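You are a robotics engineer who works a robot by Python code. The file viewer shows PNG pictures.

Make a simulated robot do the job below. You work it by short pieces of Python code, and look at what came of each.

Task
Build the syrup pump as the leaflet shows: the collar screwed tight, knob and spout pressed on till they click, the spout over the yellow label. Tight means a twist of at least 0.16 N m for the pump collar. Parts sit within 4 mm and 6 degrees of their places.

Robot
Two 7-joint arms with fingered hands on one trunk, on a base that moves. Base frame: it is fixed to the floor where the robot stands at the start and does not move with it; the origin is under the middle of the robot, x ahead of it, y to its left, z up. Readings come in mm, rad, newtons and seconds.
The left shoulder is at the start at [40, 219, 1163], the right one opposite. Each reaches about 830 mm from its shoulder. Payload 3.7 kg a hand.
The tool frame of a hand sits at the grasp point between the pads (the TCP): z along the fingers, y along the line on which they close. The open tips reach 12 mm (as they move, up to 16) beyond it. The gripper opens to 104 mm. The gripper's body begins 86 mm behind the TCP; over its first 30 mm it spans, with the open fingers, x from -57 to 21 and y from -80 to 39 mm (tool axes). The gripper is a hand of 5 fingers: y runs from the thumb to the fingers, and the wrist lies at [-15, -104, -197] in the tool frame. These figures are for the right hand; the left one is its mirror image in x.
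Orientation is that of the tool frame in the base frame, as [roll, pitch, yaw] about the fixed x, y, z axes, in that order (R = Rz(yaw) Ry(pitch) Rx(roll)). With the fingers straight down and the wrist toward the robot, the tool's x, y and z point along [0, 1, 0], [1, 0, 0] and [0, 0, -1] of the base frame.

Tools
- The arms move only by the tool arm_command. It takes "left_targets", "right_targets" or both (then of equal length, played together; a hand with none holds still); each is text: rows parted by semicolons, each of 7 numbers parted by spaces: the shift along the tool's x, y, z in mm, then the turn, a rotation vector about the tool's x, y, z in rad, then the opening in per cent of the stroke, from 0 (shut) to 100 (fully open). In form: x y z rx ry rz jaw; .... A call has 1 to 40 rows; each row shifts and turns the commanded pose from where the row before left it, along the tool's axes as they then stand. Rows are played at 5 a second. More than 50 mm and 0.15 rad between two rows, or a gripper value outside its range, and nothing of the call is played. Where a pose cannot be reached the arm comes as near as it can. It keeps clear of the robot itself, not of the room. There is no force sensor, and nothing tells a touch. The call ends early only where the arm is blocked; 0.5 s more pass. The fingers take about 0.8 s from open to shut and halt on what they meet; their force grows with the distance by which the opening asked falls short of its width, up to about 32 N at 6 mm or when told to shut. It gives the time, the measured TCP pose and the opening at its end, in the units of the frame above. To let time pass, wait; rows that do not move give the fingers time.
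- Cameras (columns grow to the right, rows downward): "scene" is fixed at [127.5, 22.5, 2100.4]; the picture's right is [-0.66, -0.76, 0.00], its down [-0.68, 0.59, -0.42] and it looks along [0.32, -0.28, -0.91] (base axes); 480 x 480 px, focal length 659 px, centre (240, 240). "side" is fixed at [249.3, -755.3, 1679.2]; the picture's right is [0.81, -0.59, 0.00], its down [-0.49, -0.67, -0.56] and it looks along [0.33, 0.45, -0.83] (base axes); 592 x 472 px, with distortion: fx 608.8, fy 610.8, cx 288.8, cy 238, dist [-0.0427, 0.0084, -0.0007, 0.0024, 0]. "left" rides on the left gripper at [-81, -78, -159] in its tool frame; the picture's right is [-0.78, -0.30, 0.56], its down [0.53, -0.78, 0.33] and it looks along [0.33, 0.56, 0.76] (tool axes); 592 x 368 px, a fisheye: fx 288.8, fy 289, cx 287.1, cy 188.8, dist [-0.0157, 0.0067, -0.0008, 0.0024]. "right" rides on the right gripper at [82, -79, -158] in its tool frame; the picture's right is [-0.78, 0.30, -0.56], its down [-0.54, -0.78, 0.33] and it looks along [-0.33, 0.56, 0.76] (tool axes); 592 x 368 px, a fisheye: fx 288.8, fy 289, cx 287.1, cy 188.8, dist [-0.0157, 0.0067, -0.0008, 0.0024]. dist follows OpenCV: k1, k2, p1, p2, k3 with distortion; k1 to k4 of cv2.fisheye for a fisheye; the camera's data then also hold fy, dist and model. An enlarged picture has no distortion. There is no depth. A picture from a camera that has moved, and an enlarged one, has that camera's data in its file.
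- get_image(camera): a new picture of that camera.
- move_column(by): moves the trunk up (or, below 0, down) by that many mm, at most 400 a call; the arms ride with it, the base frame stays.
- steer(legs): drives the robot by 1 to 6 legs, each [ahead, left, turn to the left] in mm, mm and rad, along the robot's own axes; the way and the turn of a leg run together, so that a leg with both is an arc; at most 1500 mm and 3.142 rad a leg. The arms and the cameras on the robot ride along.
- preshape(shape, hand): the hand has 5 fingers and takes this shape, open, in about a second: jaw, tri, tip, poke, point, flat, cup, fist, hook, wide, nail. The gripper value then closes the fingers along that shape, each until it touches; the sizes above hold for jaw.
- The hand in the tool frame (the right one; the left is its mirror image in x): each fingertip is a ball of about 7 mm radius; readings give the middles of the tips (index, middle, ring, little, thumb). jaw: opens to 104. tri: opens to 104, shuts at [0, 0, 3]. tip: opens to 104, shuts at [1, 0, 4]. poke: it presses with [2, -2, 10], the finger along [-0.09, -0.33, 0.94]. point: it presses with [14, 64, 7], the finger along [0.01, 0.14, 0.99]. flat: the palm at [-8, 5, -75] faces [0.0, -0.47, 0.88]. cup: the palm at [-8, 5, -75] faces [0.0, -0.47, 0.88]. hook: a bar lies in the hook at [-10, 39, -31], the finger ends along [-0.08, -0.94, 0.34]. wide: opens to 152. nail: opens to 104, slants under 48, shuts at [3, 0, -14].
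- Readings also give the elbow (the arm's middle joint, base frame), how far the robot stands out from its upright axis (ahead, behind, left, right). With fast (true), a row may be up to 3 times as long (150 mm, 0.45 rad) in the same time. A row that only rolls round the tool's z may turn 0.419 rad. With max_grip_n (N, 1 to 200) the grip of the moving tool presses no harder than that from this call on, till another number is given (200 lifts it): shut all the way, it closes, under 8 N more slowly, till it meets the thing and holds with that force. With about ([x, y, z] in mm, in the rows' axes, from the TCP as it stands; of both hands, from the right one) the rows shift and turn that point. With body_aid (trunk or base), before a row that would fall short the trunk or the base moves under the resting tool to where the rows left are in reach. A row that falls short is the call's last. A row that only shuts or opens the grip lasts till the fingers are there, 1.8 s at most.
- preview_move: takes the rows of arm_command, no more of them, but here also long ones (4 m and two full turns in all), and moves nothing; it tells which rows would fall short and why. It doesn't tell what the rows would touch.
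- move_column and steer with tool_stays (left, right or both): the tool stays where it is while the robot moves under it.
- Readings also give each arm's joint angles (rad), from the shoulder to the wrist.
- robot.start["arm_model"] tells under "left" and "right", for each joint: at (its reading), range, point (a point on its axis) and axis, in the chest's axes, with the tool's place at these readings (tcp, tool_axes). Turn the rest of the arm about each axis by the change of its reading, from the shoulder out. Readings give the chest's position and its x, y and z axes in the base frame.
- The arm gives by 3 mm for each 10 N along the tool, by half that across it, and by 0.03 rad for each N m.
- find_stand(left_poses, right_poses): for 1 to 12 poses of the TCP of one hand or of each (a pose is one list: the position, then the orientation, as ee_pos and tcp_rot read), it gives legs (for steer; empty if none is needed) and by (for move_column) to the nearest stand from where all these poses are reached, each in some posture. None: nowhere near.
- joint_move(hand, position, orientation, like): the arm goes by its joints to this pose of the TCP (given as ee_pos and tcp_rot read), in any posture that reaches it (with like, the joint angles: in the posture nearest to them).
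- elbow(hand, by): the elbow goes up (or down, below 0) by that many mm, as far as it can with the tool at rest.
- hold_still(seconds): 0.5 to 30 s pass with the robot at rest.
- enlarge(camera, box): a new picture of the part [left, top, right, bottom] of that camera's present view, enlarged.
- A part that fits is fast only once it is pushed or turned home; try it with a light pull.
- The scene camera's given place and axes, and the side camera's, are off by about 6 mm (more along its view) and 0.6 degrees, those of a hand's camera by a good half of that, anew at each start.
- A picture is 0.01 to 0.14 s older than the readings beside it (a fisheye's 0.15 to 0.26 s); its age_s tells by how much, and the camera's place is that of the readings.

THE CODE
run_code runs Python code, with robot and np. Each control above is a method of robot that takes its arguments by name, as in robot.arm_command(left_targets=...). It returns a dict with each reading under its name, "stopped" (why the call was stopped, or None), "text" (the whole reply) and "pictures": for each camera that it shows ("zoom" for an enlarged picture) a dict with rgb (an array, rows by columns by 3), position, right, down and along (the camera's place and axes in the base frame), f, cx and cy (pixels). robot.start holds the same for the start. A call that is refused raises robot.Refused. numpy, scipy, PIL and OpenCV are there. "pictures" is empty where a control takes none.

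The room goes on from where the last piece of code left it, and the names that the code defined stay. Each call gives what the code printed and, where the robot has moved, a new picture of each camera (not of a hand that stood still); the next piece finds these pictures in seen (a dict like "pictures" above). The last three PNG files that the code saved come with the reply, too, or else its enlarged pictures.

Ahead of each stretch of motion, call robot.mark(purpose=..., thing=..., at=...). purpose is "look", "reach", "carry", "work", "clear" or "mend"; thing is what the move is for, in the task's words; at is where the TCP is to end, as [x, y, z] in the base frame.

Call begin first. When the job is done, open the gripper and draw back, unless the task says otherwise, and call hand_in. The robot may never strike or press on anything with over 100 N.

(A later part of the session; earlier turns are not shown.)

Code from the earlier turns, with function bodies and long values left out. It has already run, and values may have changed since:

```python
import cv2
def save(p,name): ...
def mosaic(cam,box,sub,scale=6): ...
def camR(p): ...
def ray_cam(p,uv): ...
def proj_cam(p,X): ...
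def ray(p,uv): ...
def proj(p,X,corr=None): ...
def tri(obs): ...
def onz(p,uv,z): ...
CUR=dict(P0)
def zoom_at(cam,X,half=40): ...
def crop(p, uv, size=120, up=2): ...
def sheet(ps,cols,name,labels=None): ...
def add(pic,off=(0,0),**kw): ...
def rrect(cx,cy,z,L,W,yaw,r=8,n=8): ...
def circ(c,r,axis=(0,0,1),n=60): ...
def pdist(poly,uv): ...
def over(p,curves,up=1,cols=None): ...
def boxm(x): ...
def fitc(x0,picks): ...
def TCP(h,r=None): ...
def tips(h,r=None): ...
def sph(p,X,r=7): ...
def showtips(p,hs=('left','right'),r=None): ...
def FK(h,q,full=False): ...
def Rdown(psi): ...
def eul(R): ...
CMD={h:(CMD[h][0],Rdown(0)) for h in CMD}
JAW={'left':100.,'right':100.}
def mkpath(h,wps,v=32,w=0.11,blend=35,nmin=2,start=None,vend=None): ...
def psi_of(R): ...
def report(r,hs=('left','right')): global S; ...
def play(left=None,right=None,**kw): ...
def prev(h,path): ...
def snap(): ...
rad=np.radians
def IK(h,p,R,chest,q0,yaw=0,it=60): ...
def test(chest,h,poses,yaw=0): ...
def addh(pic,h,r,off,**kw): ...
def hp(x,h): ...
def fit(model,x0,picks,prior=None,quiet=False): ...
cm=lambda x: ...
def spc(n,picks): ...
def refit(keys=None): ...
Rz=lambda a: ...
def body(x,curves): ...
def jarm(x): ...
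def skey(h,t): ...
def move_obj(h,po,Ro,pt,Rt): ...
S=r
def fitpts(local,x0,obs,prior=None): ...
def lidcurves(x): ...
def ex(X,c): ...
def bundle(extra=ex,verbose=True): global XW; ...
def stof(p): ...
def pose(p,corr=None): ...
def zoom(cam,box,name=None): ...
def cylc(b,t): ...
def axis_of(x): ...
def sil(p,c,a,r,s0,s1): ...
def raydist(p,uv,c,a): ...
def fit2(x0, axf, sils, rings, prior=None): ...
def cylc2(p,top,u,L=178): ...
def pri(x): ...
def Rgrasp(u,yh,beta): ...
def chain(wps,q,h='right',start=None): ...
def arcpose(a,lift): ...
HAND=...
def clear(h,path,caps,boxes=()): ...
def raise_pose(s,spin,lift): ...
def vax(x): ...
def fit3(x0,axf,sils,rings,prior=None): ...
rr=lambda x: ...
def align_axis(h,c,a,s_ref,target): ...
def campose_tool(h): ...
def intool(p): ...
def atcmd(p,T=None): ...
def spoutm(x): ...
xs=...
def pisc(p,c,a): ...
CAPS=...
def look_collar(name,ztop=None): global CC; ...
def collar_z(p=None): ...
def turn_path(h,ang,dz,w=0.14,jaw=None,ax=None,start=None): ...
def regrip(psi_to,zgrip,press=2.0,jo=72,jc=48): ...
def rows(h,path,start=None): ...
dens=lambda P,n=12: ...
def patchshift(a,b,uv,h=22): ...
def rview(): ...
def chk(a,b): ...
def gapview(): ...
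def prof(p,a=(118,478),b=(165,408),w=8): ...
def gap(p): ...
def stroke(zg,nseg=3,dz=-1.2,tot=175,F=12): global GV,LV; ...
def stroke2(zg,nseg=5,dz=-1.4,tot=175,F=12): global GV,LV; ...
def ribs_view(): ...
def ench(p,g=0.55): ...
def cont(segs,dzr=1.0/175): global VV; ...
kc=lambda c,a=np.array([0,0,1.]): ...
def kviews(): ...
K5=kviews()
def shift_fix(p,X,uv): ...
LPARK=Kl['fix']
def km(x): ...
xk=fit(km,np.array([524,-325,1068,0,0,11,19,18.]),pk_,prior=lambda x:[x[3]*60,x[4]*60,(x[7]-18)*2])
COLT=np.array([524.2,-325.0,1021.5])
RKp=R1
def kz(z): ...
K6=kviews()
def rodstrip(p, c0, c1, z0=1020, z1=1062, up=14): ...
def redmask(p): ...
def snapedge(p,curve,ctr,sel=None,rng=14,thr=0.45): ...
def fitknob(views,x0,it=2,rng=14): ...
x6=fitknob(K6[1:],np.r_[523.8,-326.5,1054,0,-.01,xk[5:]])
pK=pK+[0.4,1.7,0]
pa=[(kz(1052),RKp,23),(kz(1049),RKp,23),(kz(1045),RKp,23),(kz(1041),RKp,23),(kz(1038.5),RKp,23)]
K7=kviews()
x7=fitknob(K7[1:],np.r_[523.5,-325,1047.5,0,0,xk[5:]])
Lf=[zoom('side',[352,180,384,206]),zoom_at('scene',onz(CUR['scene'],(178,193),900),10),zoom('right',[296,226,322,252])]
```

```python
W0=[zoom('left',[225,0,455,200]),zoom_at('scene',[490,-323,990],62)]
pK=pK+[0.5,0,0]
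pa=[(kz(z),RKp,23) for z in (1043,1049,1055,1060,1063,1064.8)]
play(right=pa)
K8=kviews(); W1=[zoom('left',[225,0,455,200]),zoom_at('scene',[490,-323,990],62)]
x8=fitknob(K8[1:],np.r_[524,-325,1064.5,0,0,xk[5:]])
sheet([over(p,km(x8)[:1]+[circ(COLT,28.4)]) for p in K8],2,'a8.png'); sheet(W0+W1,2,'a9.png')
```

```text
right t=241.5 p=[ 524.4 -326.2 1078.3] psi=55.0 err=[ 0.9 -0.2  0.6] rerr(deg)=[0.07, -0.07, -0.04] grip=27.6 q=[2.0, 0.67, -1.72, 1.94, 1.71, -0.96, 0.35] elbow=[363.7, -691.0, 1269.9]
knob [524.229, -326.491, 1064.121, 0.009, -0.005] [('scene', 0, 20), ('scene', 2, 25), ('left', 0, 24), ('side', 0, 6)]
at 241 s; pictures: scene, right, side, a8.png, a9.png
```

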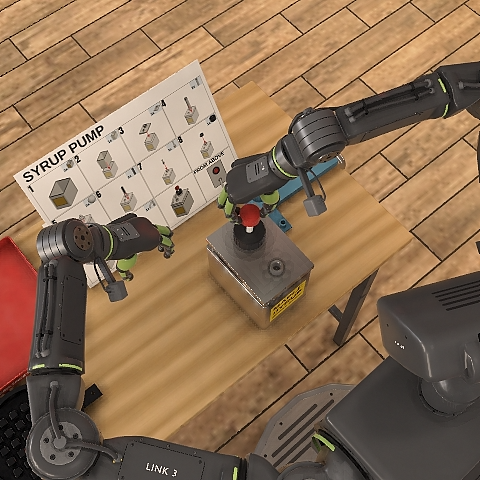

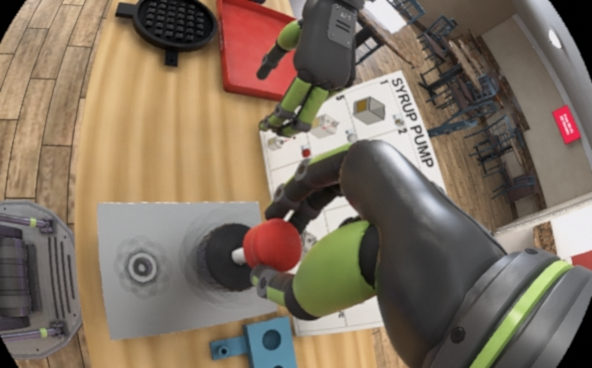

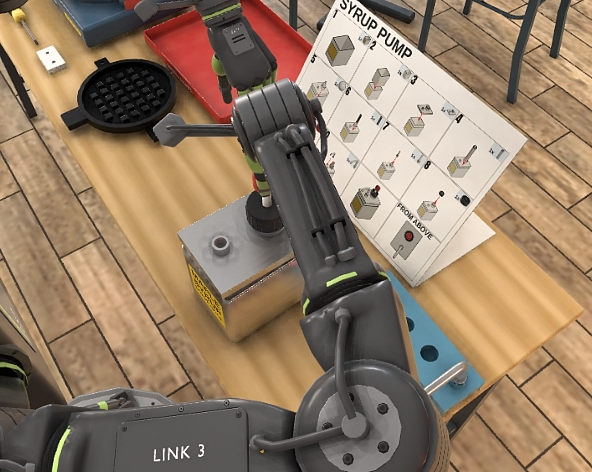

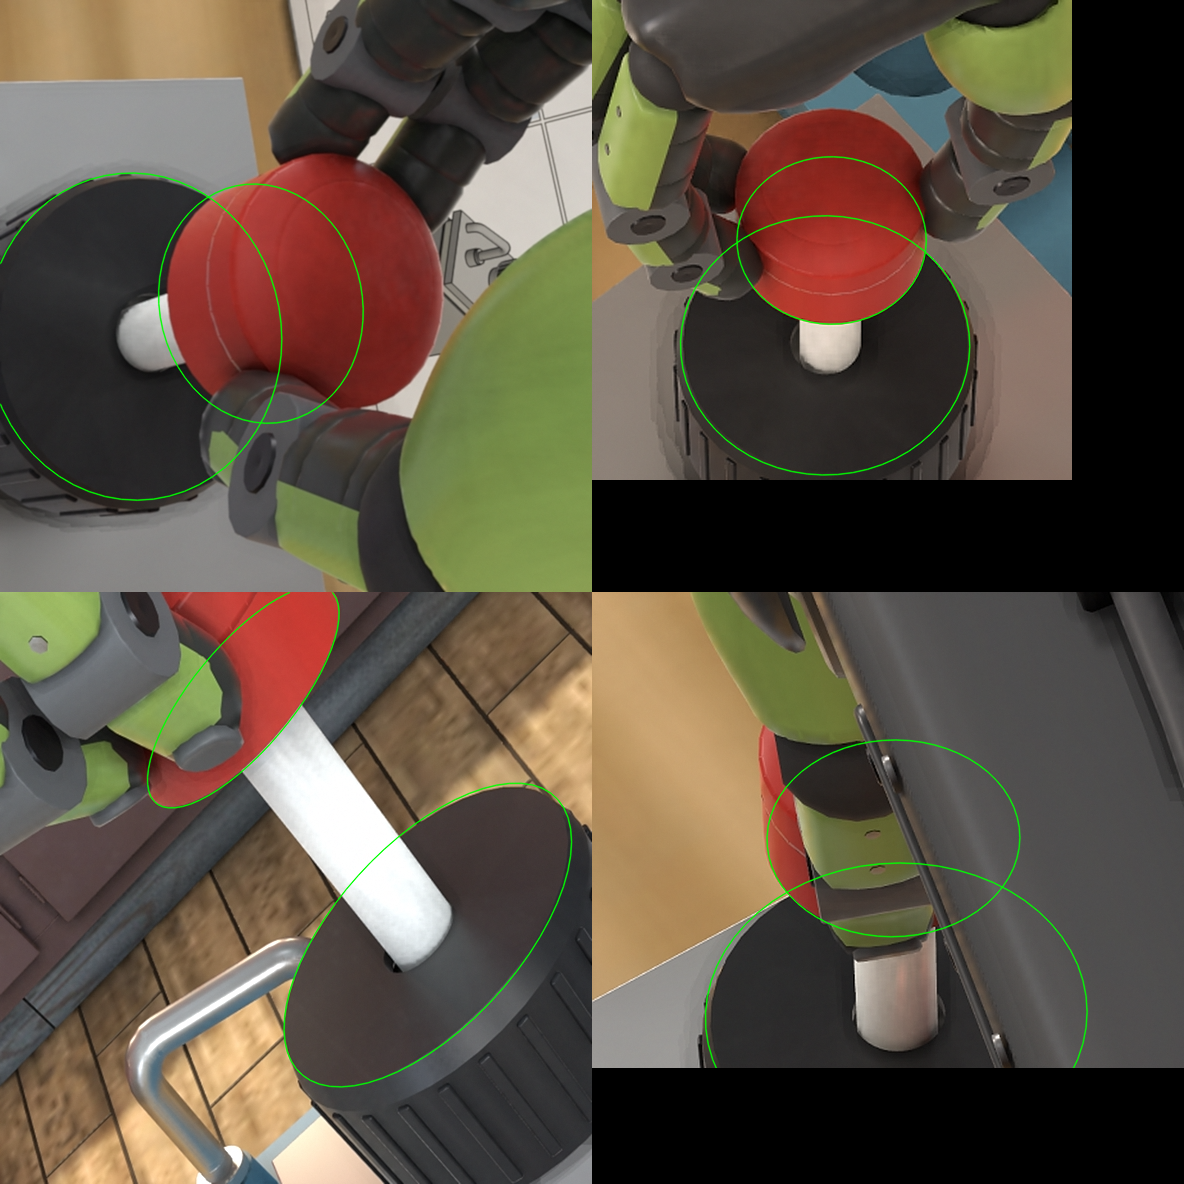

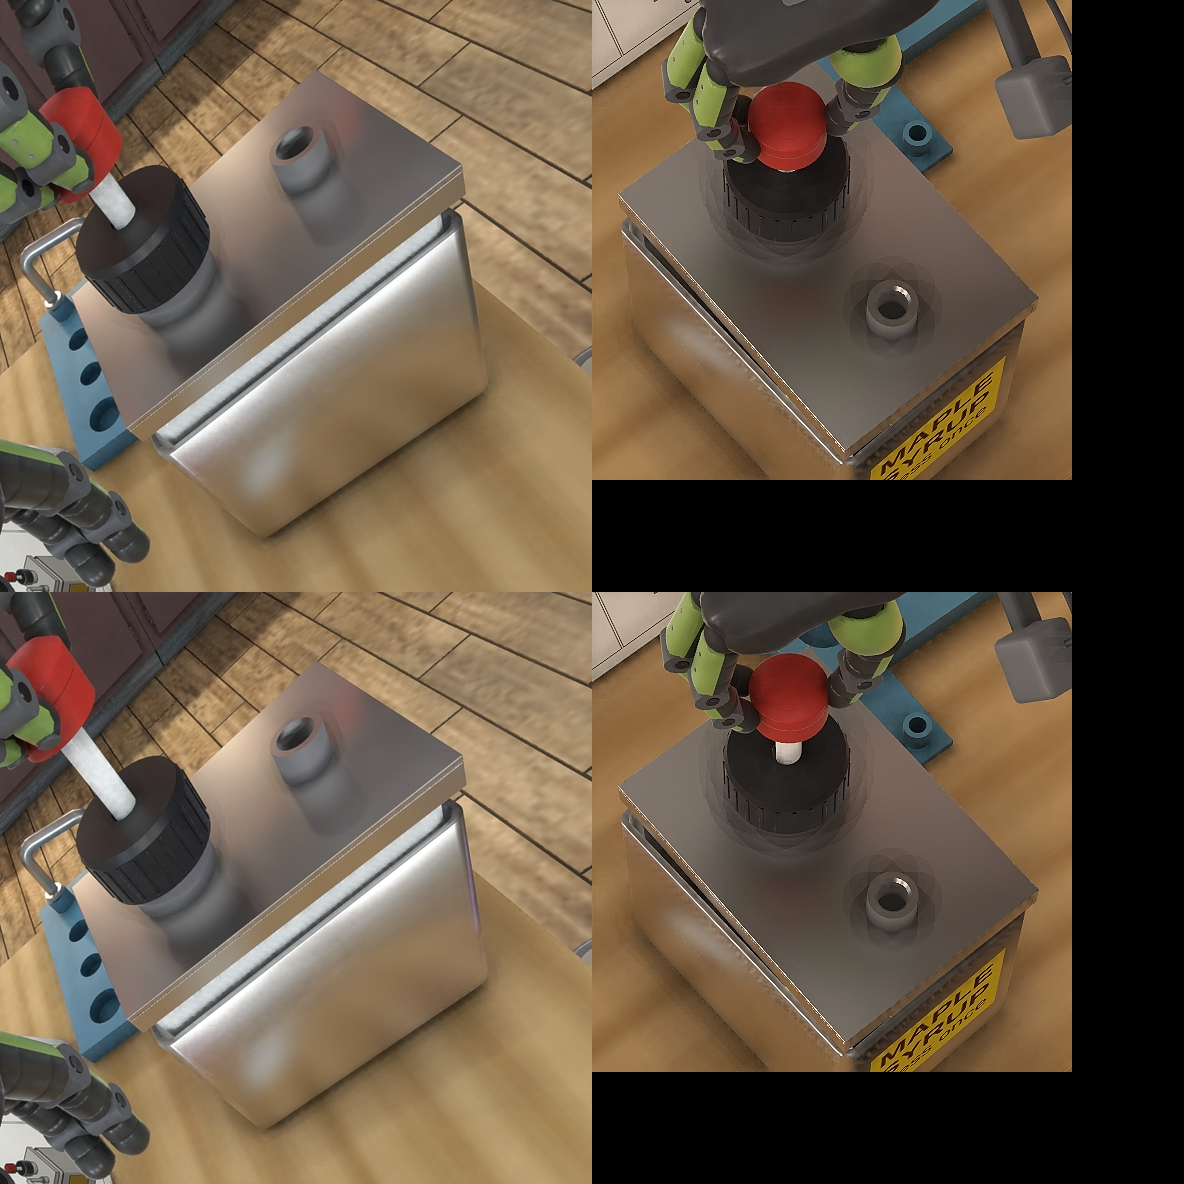

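```python
pa=[(kz(z)+[0,.4,0],RKp,23) for z in (1066.5,1068)]
play(right=pa)
K9=kviews(); W2=[zoom('left',[225,0,455,200]),zoom_at('scene',[490,-323,990],62)]
x9=fitknob(K9[1:],np.r_[524,-326,1067,0,0,xk[5:]])
sheet([over(p,km(x9)[:1]+[circ(COLT,28.4)]) for p in K9],2,'a8.png'); sheet(W1+W2,2,'a9.png')
```

```text
right t=242.4 p=[ 523.  -326.2 1078.7] psi=55.0 err=[-0.5 -0.6 -2.2] rerr(deg)=[-0.03, -0.01, -0.04] grip=27.1 q=[2.01, 0.66, -1.72, 1.94, 1.72, -0.96, 0.36] elbow=[362.4, -690.9, 1272.5]
knob [523.639, -325.867, 1065.795, 0.001, -0.006] [('scene', 0, 19), ('scene', 2, 26), ('left', 0, 23), ('side', 0, 5)]
at 242 s; pictures: scene, side, a8.png, a9.png
```

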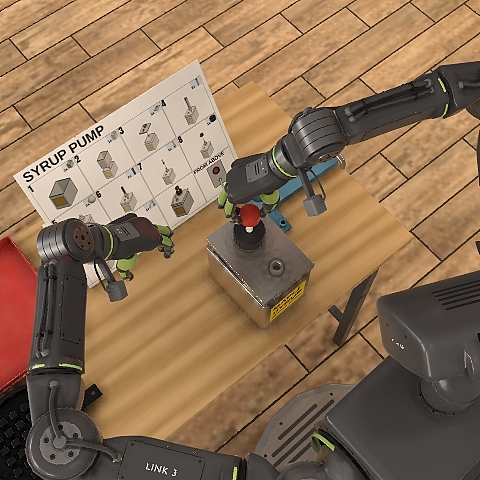

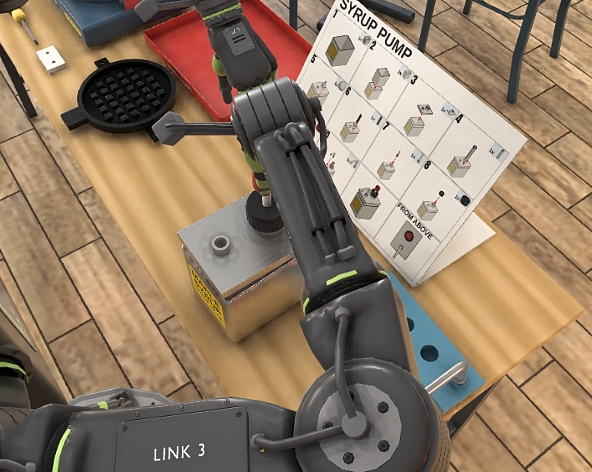

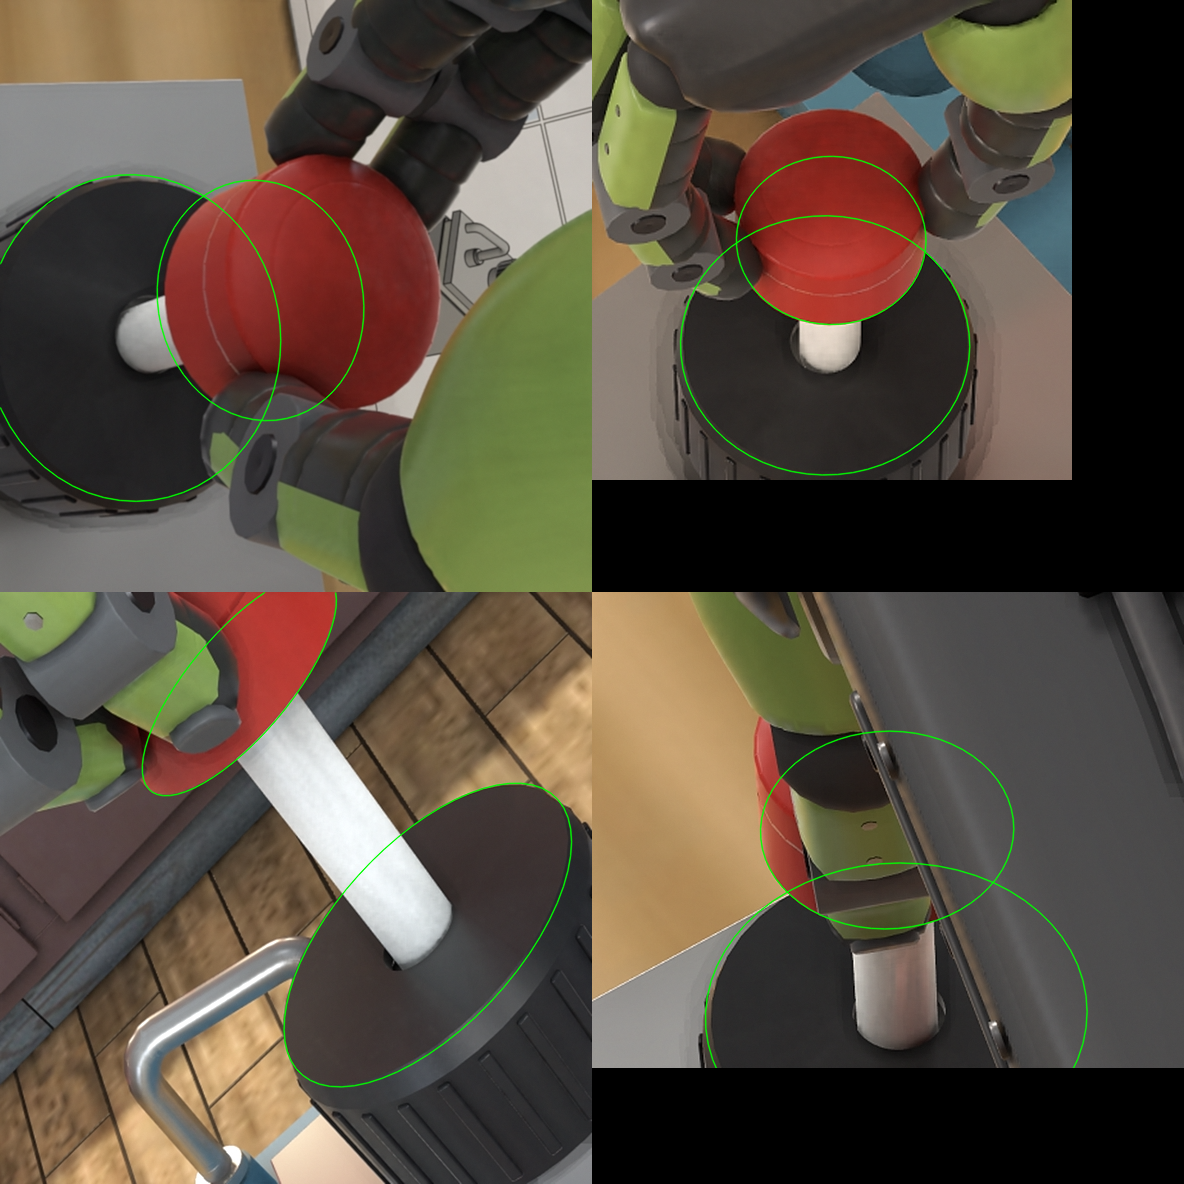

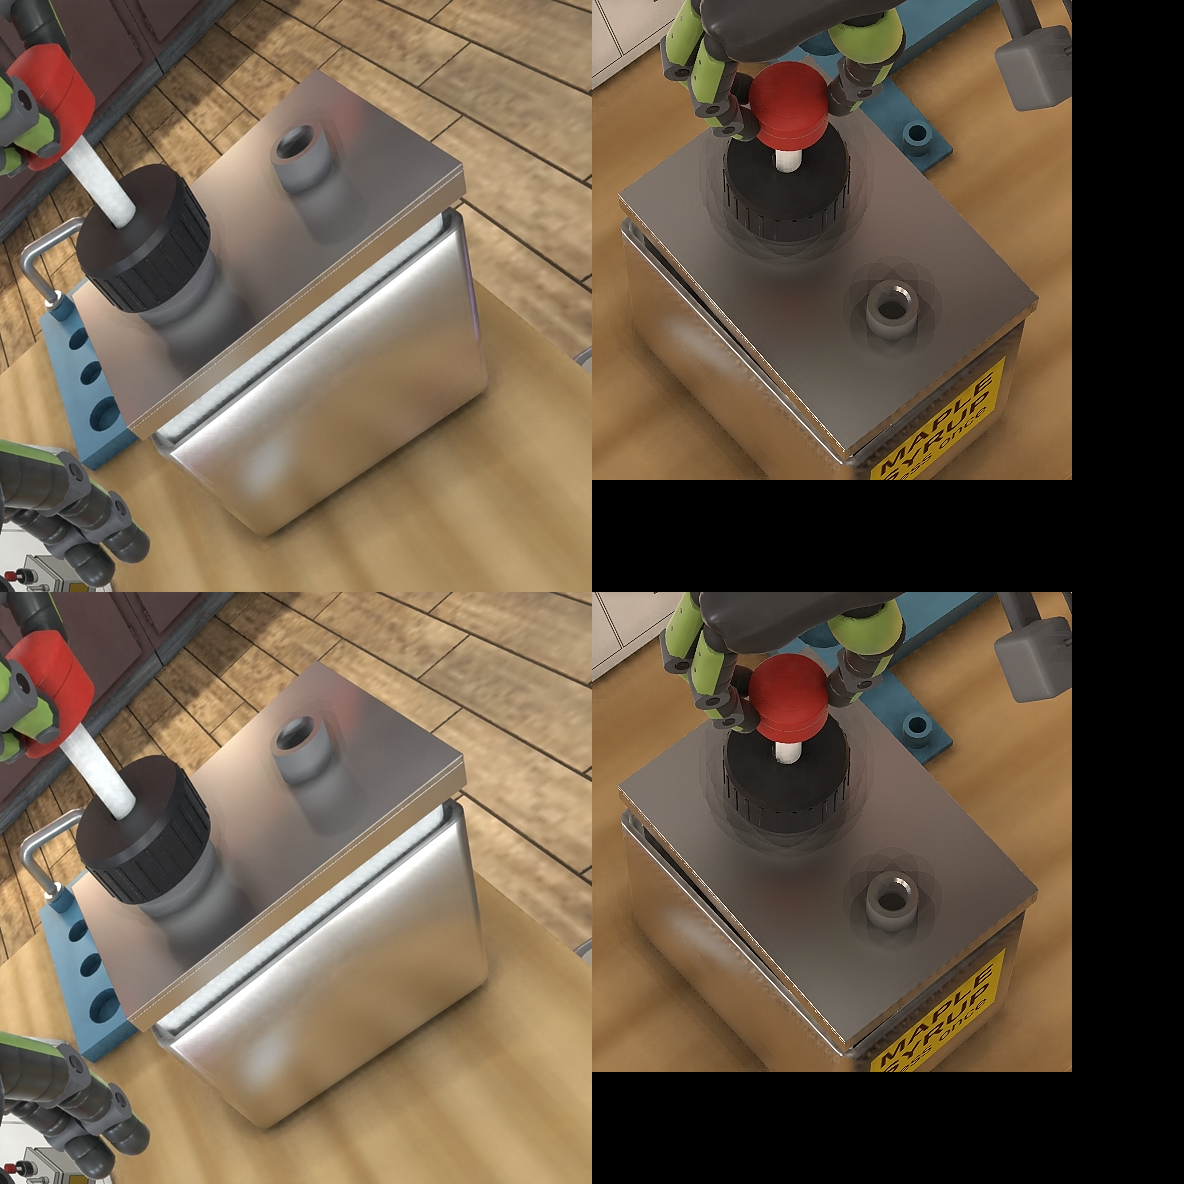

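```python
pa=[(kz(z)+[0,.4,0],RKp,23) for z in (1065,1060,1055,1050.5,1047.5,1046)]
play(right=pa)
K10=kviews(); x10=fitknob(K10[1:],np.r_[524,-325.5,1048,0,0,xk[5:]])
SP=np.array([641.3,-632.6,844.]); RS=Rdown(xs[3]-np.pi/2); ps=np.r_[SP[:2],861.5]-RS@[0,1.2,0]
Sv=[zoom_at('scene',SP+[-30,0,25],30),zoom_at('side',SP+[-30,0,25],45)]
sheet([over(p,km(x10)[:1]) for p in K10[1:3]]+[over(p,spoutm(xs)+[circ(SP,10.8)]) for p in Sv],2,'a8.png'); print(psi_of(RS),HAND.round(0).tolist())
```

```text
right t=243.9 p=[ 523.1 -325.7 1060.1] psi=55.0 err=[-0.4 -0.1  1.2] rerr(deg)=[0.09, -0.23, -0.04] grip=27.7 q=[1.97, 0.67, -1.74, 1.96, 1.66, -0.93, 0.38] elbow=[365.8, -694.6, 1262.6]
knob [523.542, -325.169, 1049.624, 0.039, -0.006] [('scene', 0, 20), ('scene', 2, 26), ('left', 0, 21), ('side', 0, 4)]
85.90914252420853 [[9.0, 22.0, 4.0, 9.0], [-8.0, 22.0, 4.0, 9.0], [0.0, -21.0, 3.0, 9.0], [9.0, 38.0, -20.0, 11.0], [-10.0, 38.0, -20.0, 11.0], [0.0, -38.0, -22.0, 12.0], [9.0, 48.0, -42.0, 11.0], [-11.0, 48.0, -42.0, 11.0], [0.0, -45.0, -50.0, 15.0], [5.0, -48.0, -85.0, 20.0], [10.0, 25.0, -85.0, 14.0], [-12.0, 28.0, -88.0, 14.0], [-32.0, 22.0, -85.0, 14.0], [-46.0, 15.0, -90.0, 13.0], [-27.0, -6.0, -62.0, 10.0], [-38.0, -7.0, -68.0, 10.0], [-30.0, 25.0, -45.0, 11.0], [-44.0, 18.0, -52.0, 11.0], [-40.0, -25.0, -115.0, 20.0], [-15.0, -60.0, -140.0, 42.0], [-15.0, -104.0, -197.0, 52.0], [86.0, -86.0, -168.0, 24.0], [50.0, -85.0, -165.0, 12.0]]
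at 244 s; pictures: scene, right, side, a8.png
```

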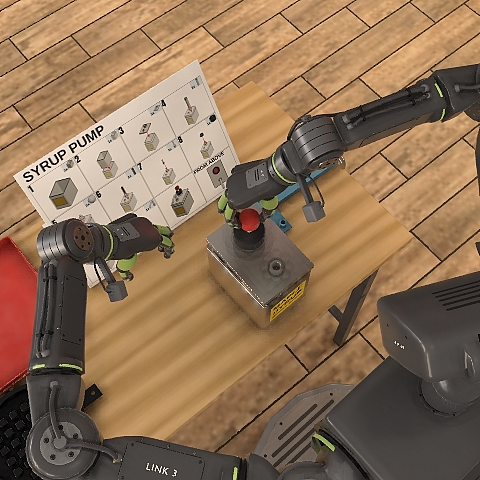

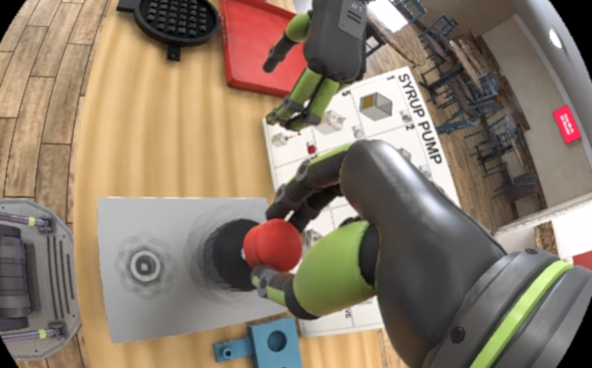

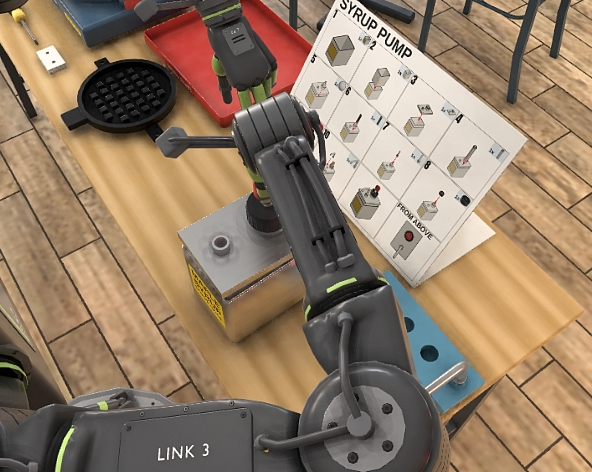

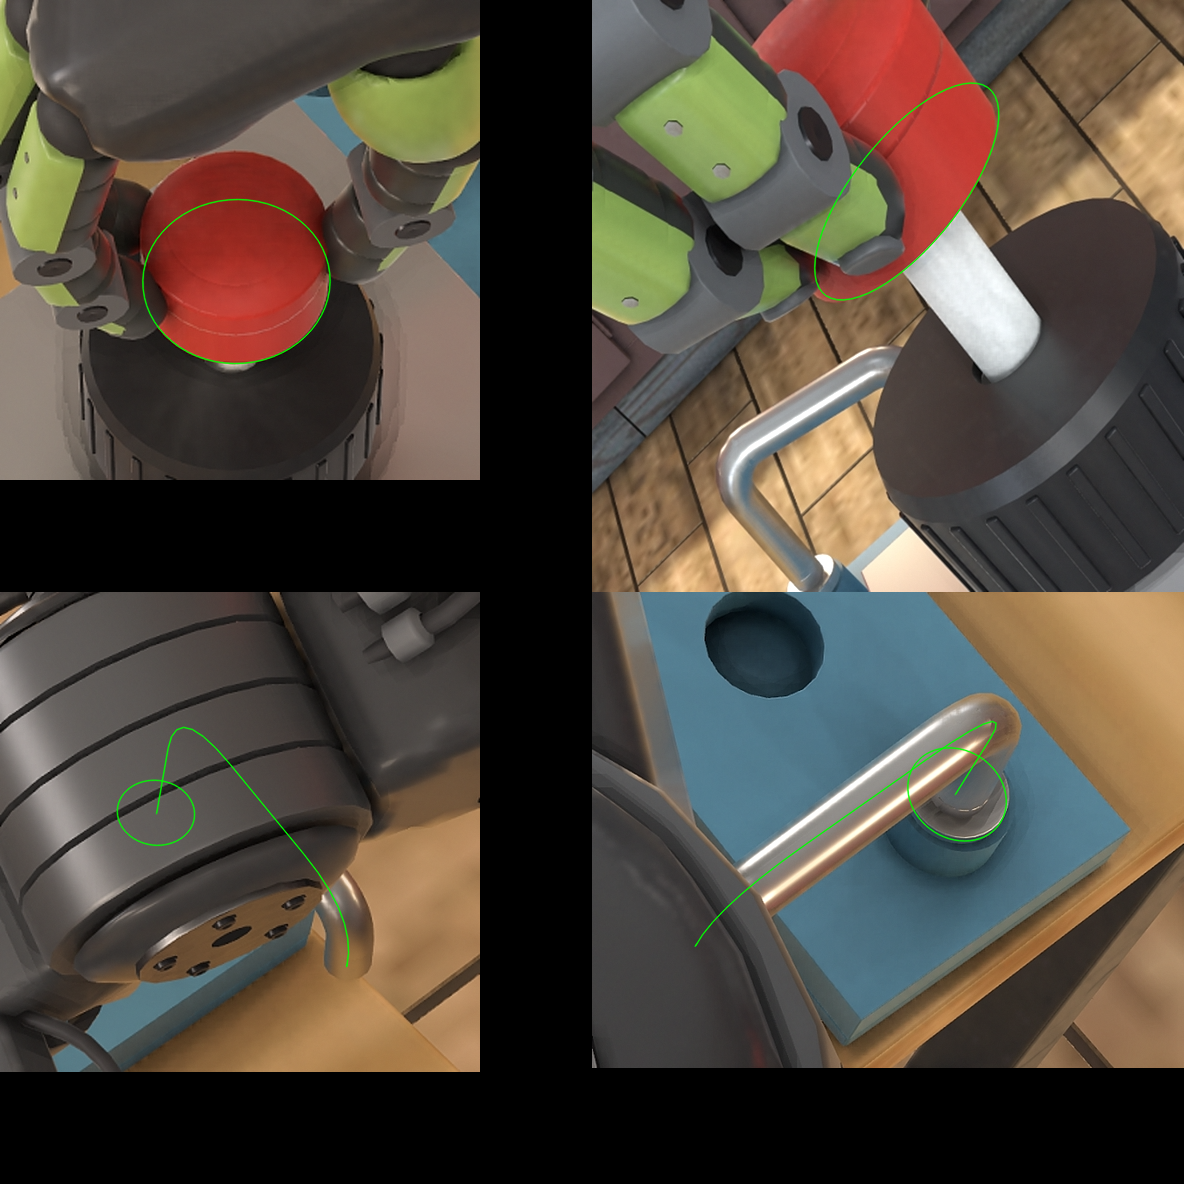

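```python
def kmeas(z0):
    K=kviews(); x=fitknob(K[1:],np.r_[523.6,-325.3,z0,0,0,xk[5:]]); return K,x
pa=[(kz(z)+[0,.4,0],RKp,21) for z in (1043,1039.5,1036.5,1034.5)]
play(right=pa,max_grip_n=30)
K11,x11=kmeas(1047.5)
pa=[(kz(z)+[0,.4,0],RKp,21) for z in (1038,1042,1045,1046.5)]
play(right=pa)
K12,x12=kmeas(1048.5)
sheet([K7[2],K10[2],K11[2],K12[2],K11[0],K12[0]],3,'a8.png')
```

```text
right t=245.1 p=[ 524.  -324.9 1059.1] psi=54.9 err=[ 0.5  0.7 11.7] rerr(deg)=[0.61, -0.52, -0.09] grip=25.4 q=[1.96, 0.67, -1.74, 1.96, 1.65, -0.92, 0.38] elbow=[366.8, -692.0, 1263.5]
knob [524.458, -324.58, 1047.685, 0.073, -0.0] [('scene', 0, 19), ('scene', 2, 26), ('left', 0, 14), ('side', 0, 4)]
right t=246.4 p=[ 524.2 -324.8 1060.8] psi=55.0 err=[0.7 0.8 1.4] rerr(deg)=[0.24, -0.13, 0.01] grip=25.1 q=[1.97, 0.67, -1.73, 1.95, 1.66, -0.94, 0.38] elbow=[363.8, -690.2, 1260.5]
knob [525.119, -325.54, 1048.383, 0.008, 0.006] [('scene', 0, 19), ('scene', 2, 26), ('left', 0, 23), ('side', 0, 6)]
at 246 s; pictures: scene, side, a8.png
```

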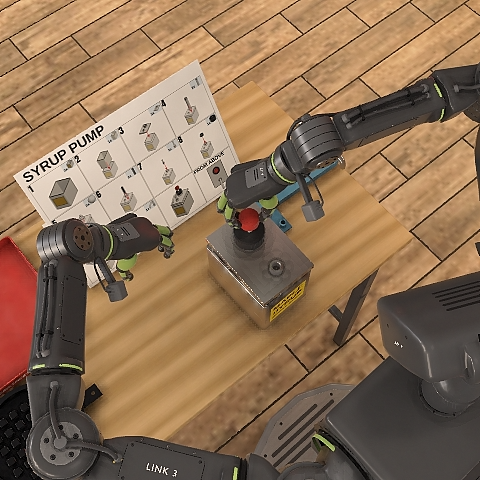

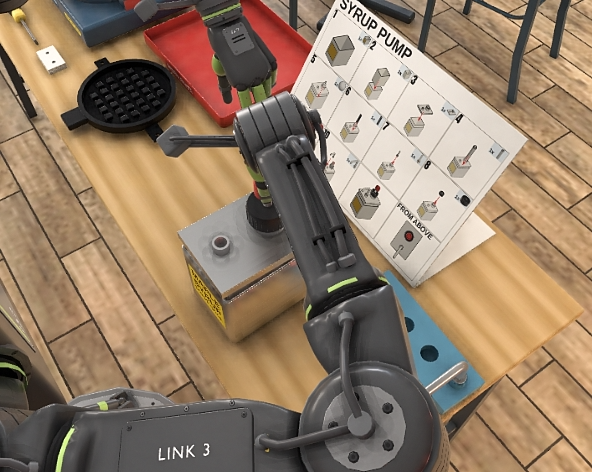

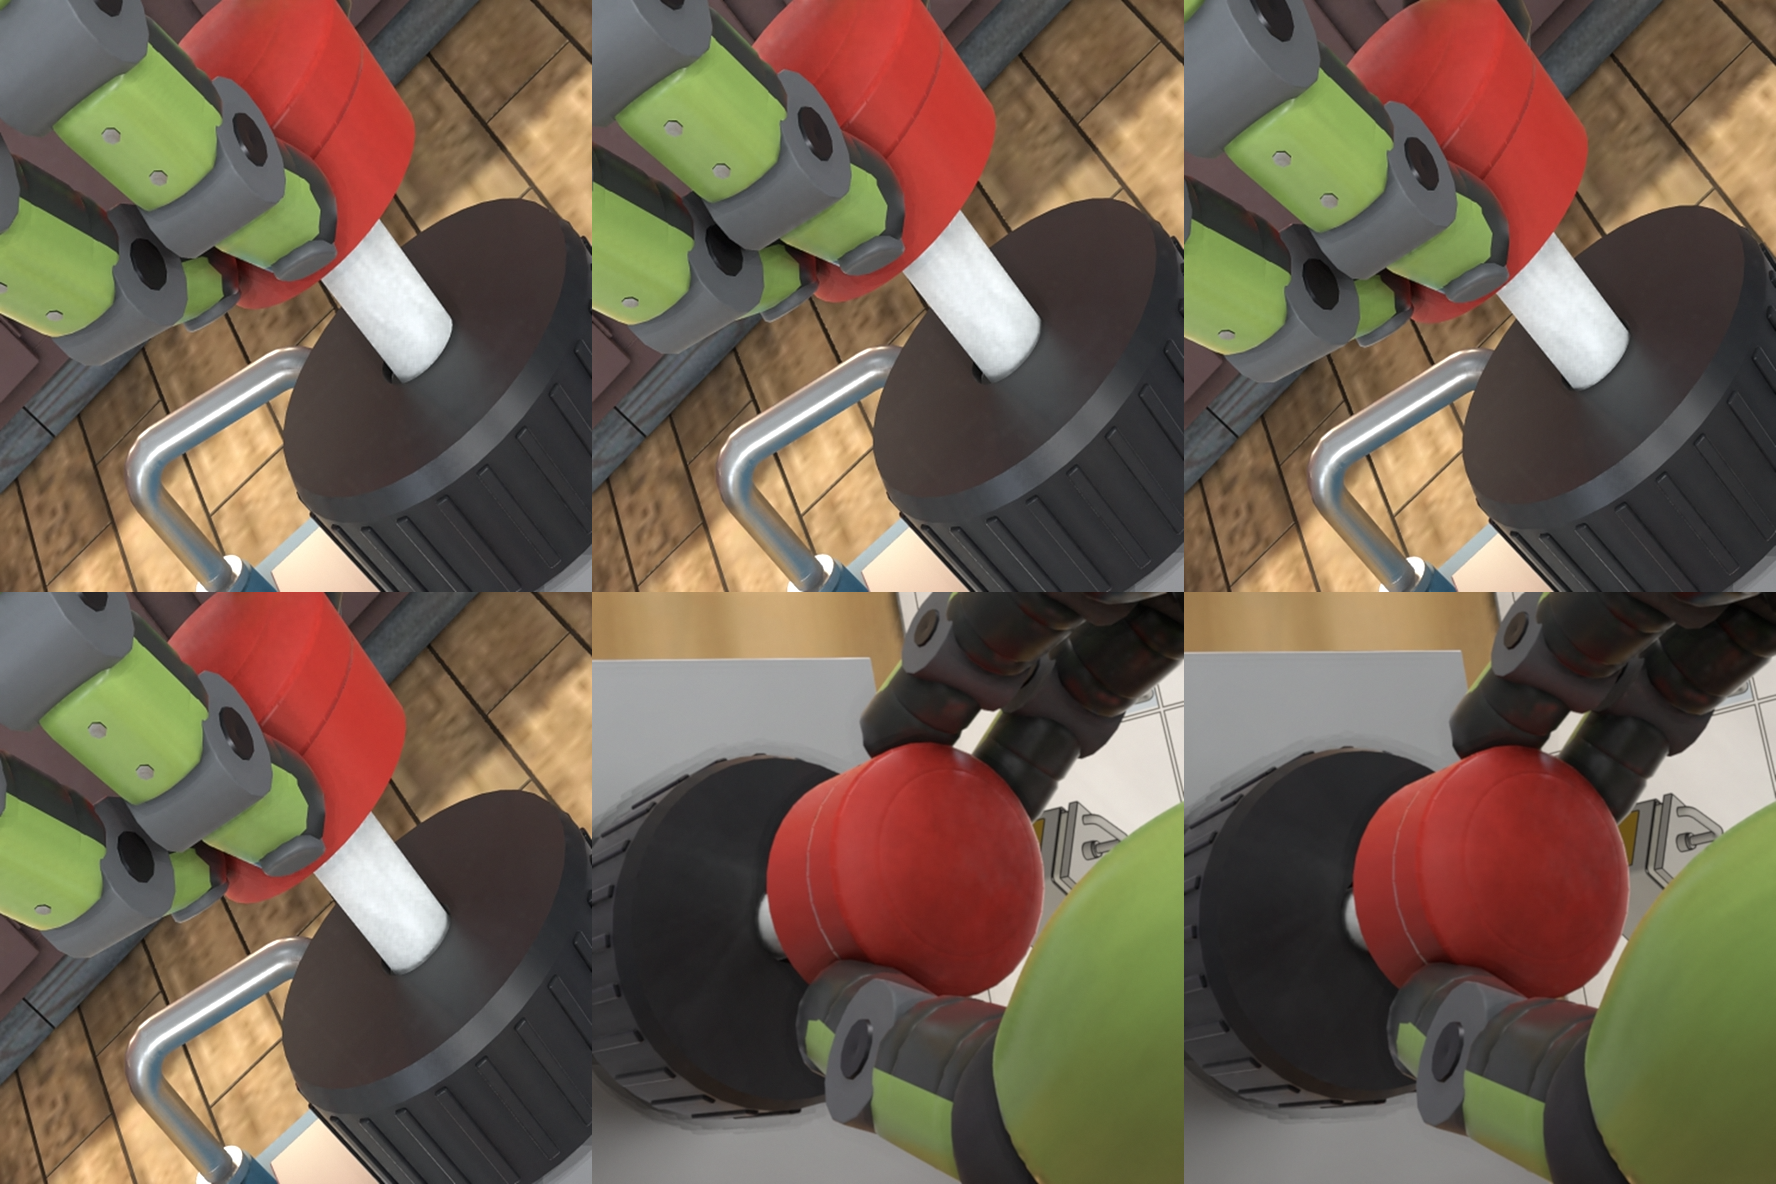

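```python
pK=pK+[-0.6,0.4,0]
pa=[(kz(z),RKp,22) for z in (1050,1056,1062,1066.5,1069.5,1071)]
play(right=pa,max_grip_n=22)
K13,x13=kmeas(1067.5); W3=[zoom('left',[225,0,455,200])]
sheet([K9[2],K13[2],W0[0],W3[0]],2,'a8.png')
```

```text
right t=248.1 p=[ 523.3 -327.1 1082.2] psi=55.1 err=[ 0.4 -1.5 -1.7] rerr(deg)=[0.23, -0.05, 0.07] grip=24.4 q=[2.01, 0.67, -1.71, 1.94, 1.72, -0.97, 0.35] elbow=[363.6, -690.7, 1274.2]
knob [523.709, -326.854, 1068.343, -0.005, -0.006] [('scene', 0, 18), ('scene', 2, 26), ('left', 0, 23), ('side', 0, 5)]
at 248 s; pictures: scene, right, side, a8.png
```

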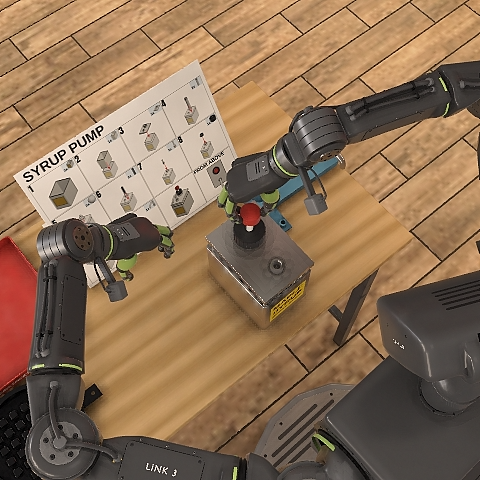

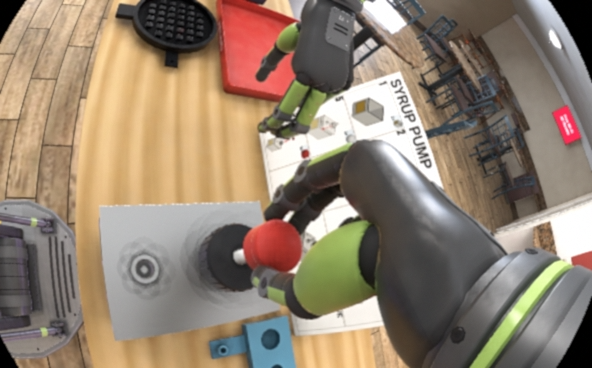

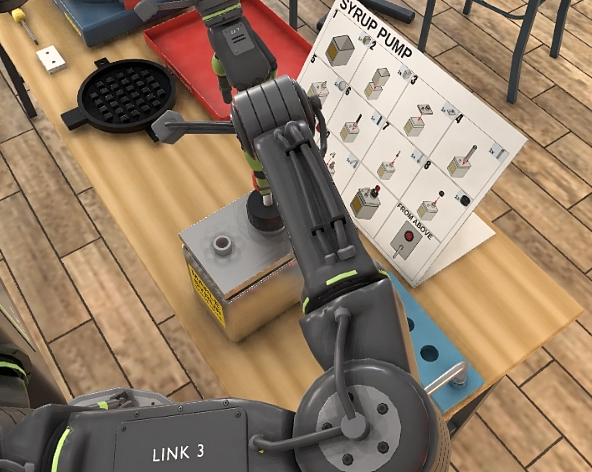

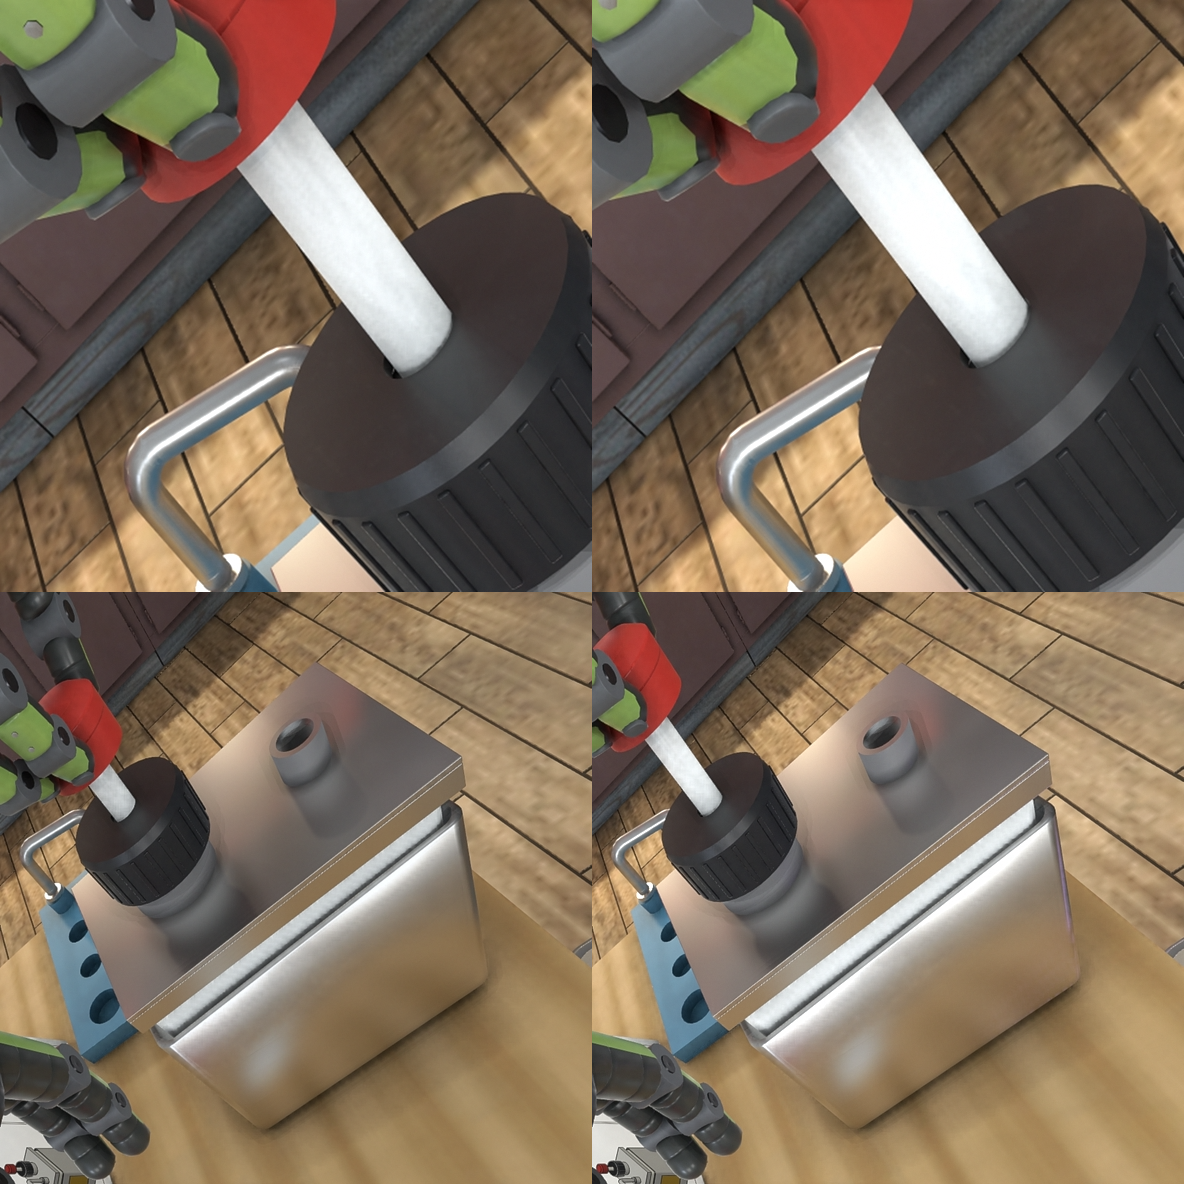

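```python
pa=[(kz(z)+[0,.5,0],RKp,22) for z in (1069,1066,1062,1056,1050.5,1047,1045.5)]
play(right=pa)
K14,x14=kmeas(1048.5); W4=[zoom('left',[225,0,455,200])]
sheet([K12[2],K14[2],W0[0],W4[0]],2,'a8.png')
p0=CMD['right'][0]; pa1=[(p0,RKp,36),(p0,RKp,50)]
JAW['right']=50
pa2=mkpath('right',[(p0+[0,0,52],RKp,50),((575,-450,1085),Rdown(rad(70)),44),(ps+[0,0,110],RS,38),(ps+[0,0,22],RS,36)],v=34,blend=40); JAW['right']=22
CAPS['knob']=((524,-325.3,1056),(524,-325.3,1058),20)
print(len(pa2),prev('right',pa1+pa2+[(ps,RS,36)]))
H0=HAND.copy(); HAND[:3,1]=[33,33,-33]; HAND[3:6,1]=[46,46,-46]; print(clear('right',pa2[:8],CAPS)); HAND[:]=H0
print(clear('right',pa2[8:]+[(ps,RS,36)],CAPS)); print(np.array([p[0] for p in pa2]).round(0).tolist())
```

```text
right t=250.0 p=[ 523.8 -325.  1060.8] psi=55.0 err=[0.9 0.1 2.4] rerr(deg)=[0.21, -0.17, 0.01] grip=26.2 q=[1.97, 0.67, -1.74, 1.96, 1.66, -0.93, 0.38] elbow=[364.6, -689.4, 1262.7]
knob [523.59, -325.829, 1047.988, 0.029, -0.003] [('scene', 0, 19), ('scene', 2, 26), ('left', 0, 23), ('side', 0, 5)]
17 every row is in reach
right fingertips at the last pose, as now bent (base frame): [[633.0, -613.0, 857.0], [652.0, -614.0, 857.0], [666.0, -641.0, 927.0], [678.0, -642.0, 932.0], [639.0, -657.0, 858.0]]
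{'spout': (np.float64(187.9), 7, 2), 'spout2': (np.float64(182.7), 7, 2), 'cyl': (np.float64(39.8), 0, 0), 'rod': (np.float64(20.1), 0, 1), 'col': (np.float64(33.7), 0, 1), 'knob': (np.float64(5.1), 0, 1), 'pump': (np.float64(81.7), 0, 0), 'leaf': (np.float64(199.8), 7, 17)}
{'spout': (np.float64(4.7), 7, 0), 'spout2': (np.float64(4.8), 7, 0), 'cyl': (np.float64(150.4), 0, 3), 'rod': (np.float64(151.2), 0, 6), 'col': (np.float64(141.9), 0, 3), 'knob': (np.float64(136.6), 0, 6), 'pump': (np.float64(120.7), 0, 3), 'leaf': (np.float64(191.5), 0, 4)}
[[523.0, -325.0, 1070.0], [524.0, -327.0, 1094.0], [531.0, -344.0, 1105.0], [544.0, -375.0, 1100.0], [557.0, -406.0, 1094.0], [569.0, -436.0, 1087.0], [580.0, -465.0, 1075.0], [590.0, -492.0, 1059.0], [600.0, -520.0, 1042.0], [610.0, -547.0, 1025.0], [620.0, -574.0, 1008.0], [630.0, -602.0, 991.0], [637.0, -623.0, 971.0], [641.0, -633.0, 943.0], [641.0, -634.0, 910.0], [641.0, -634.0, 890.0], [641.0, -634.0, 884.0]]
at 250 s; pictures: scene, right, side, a8.png
```

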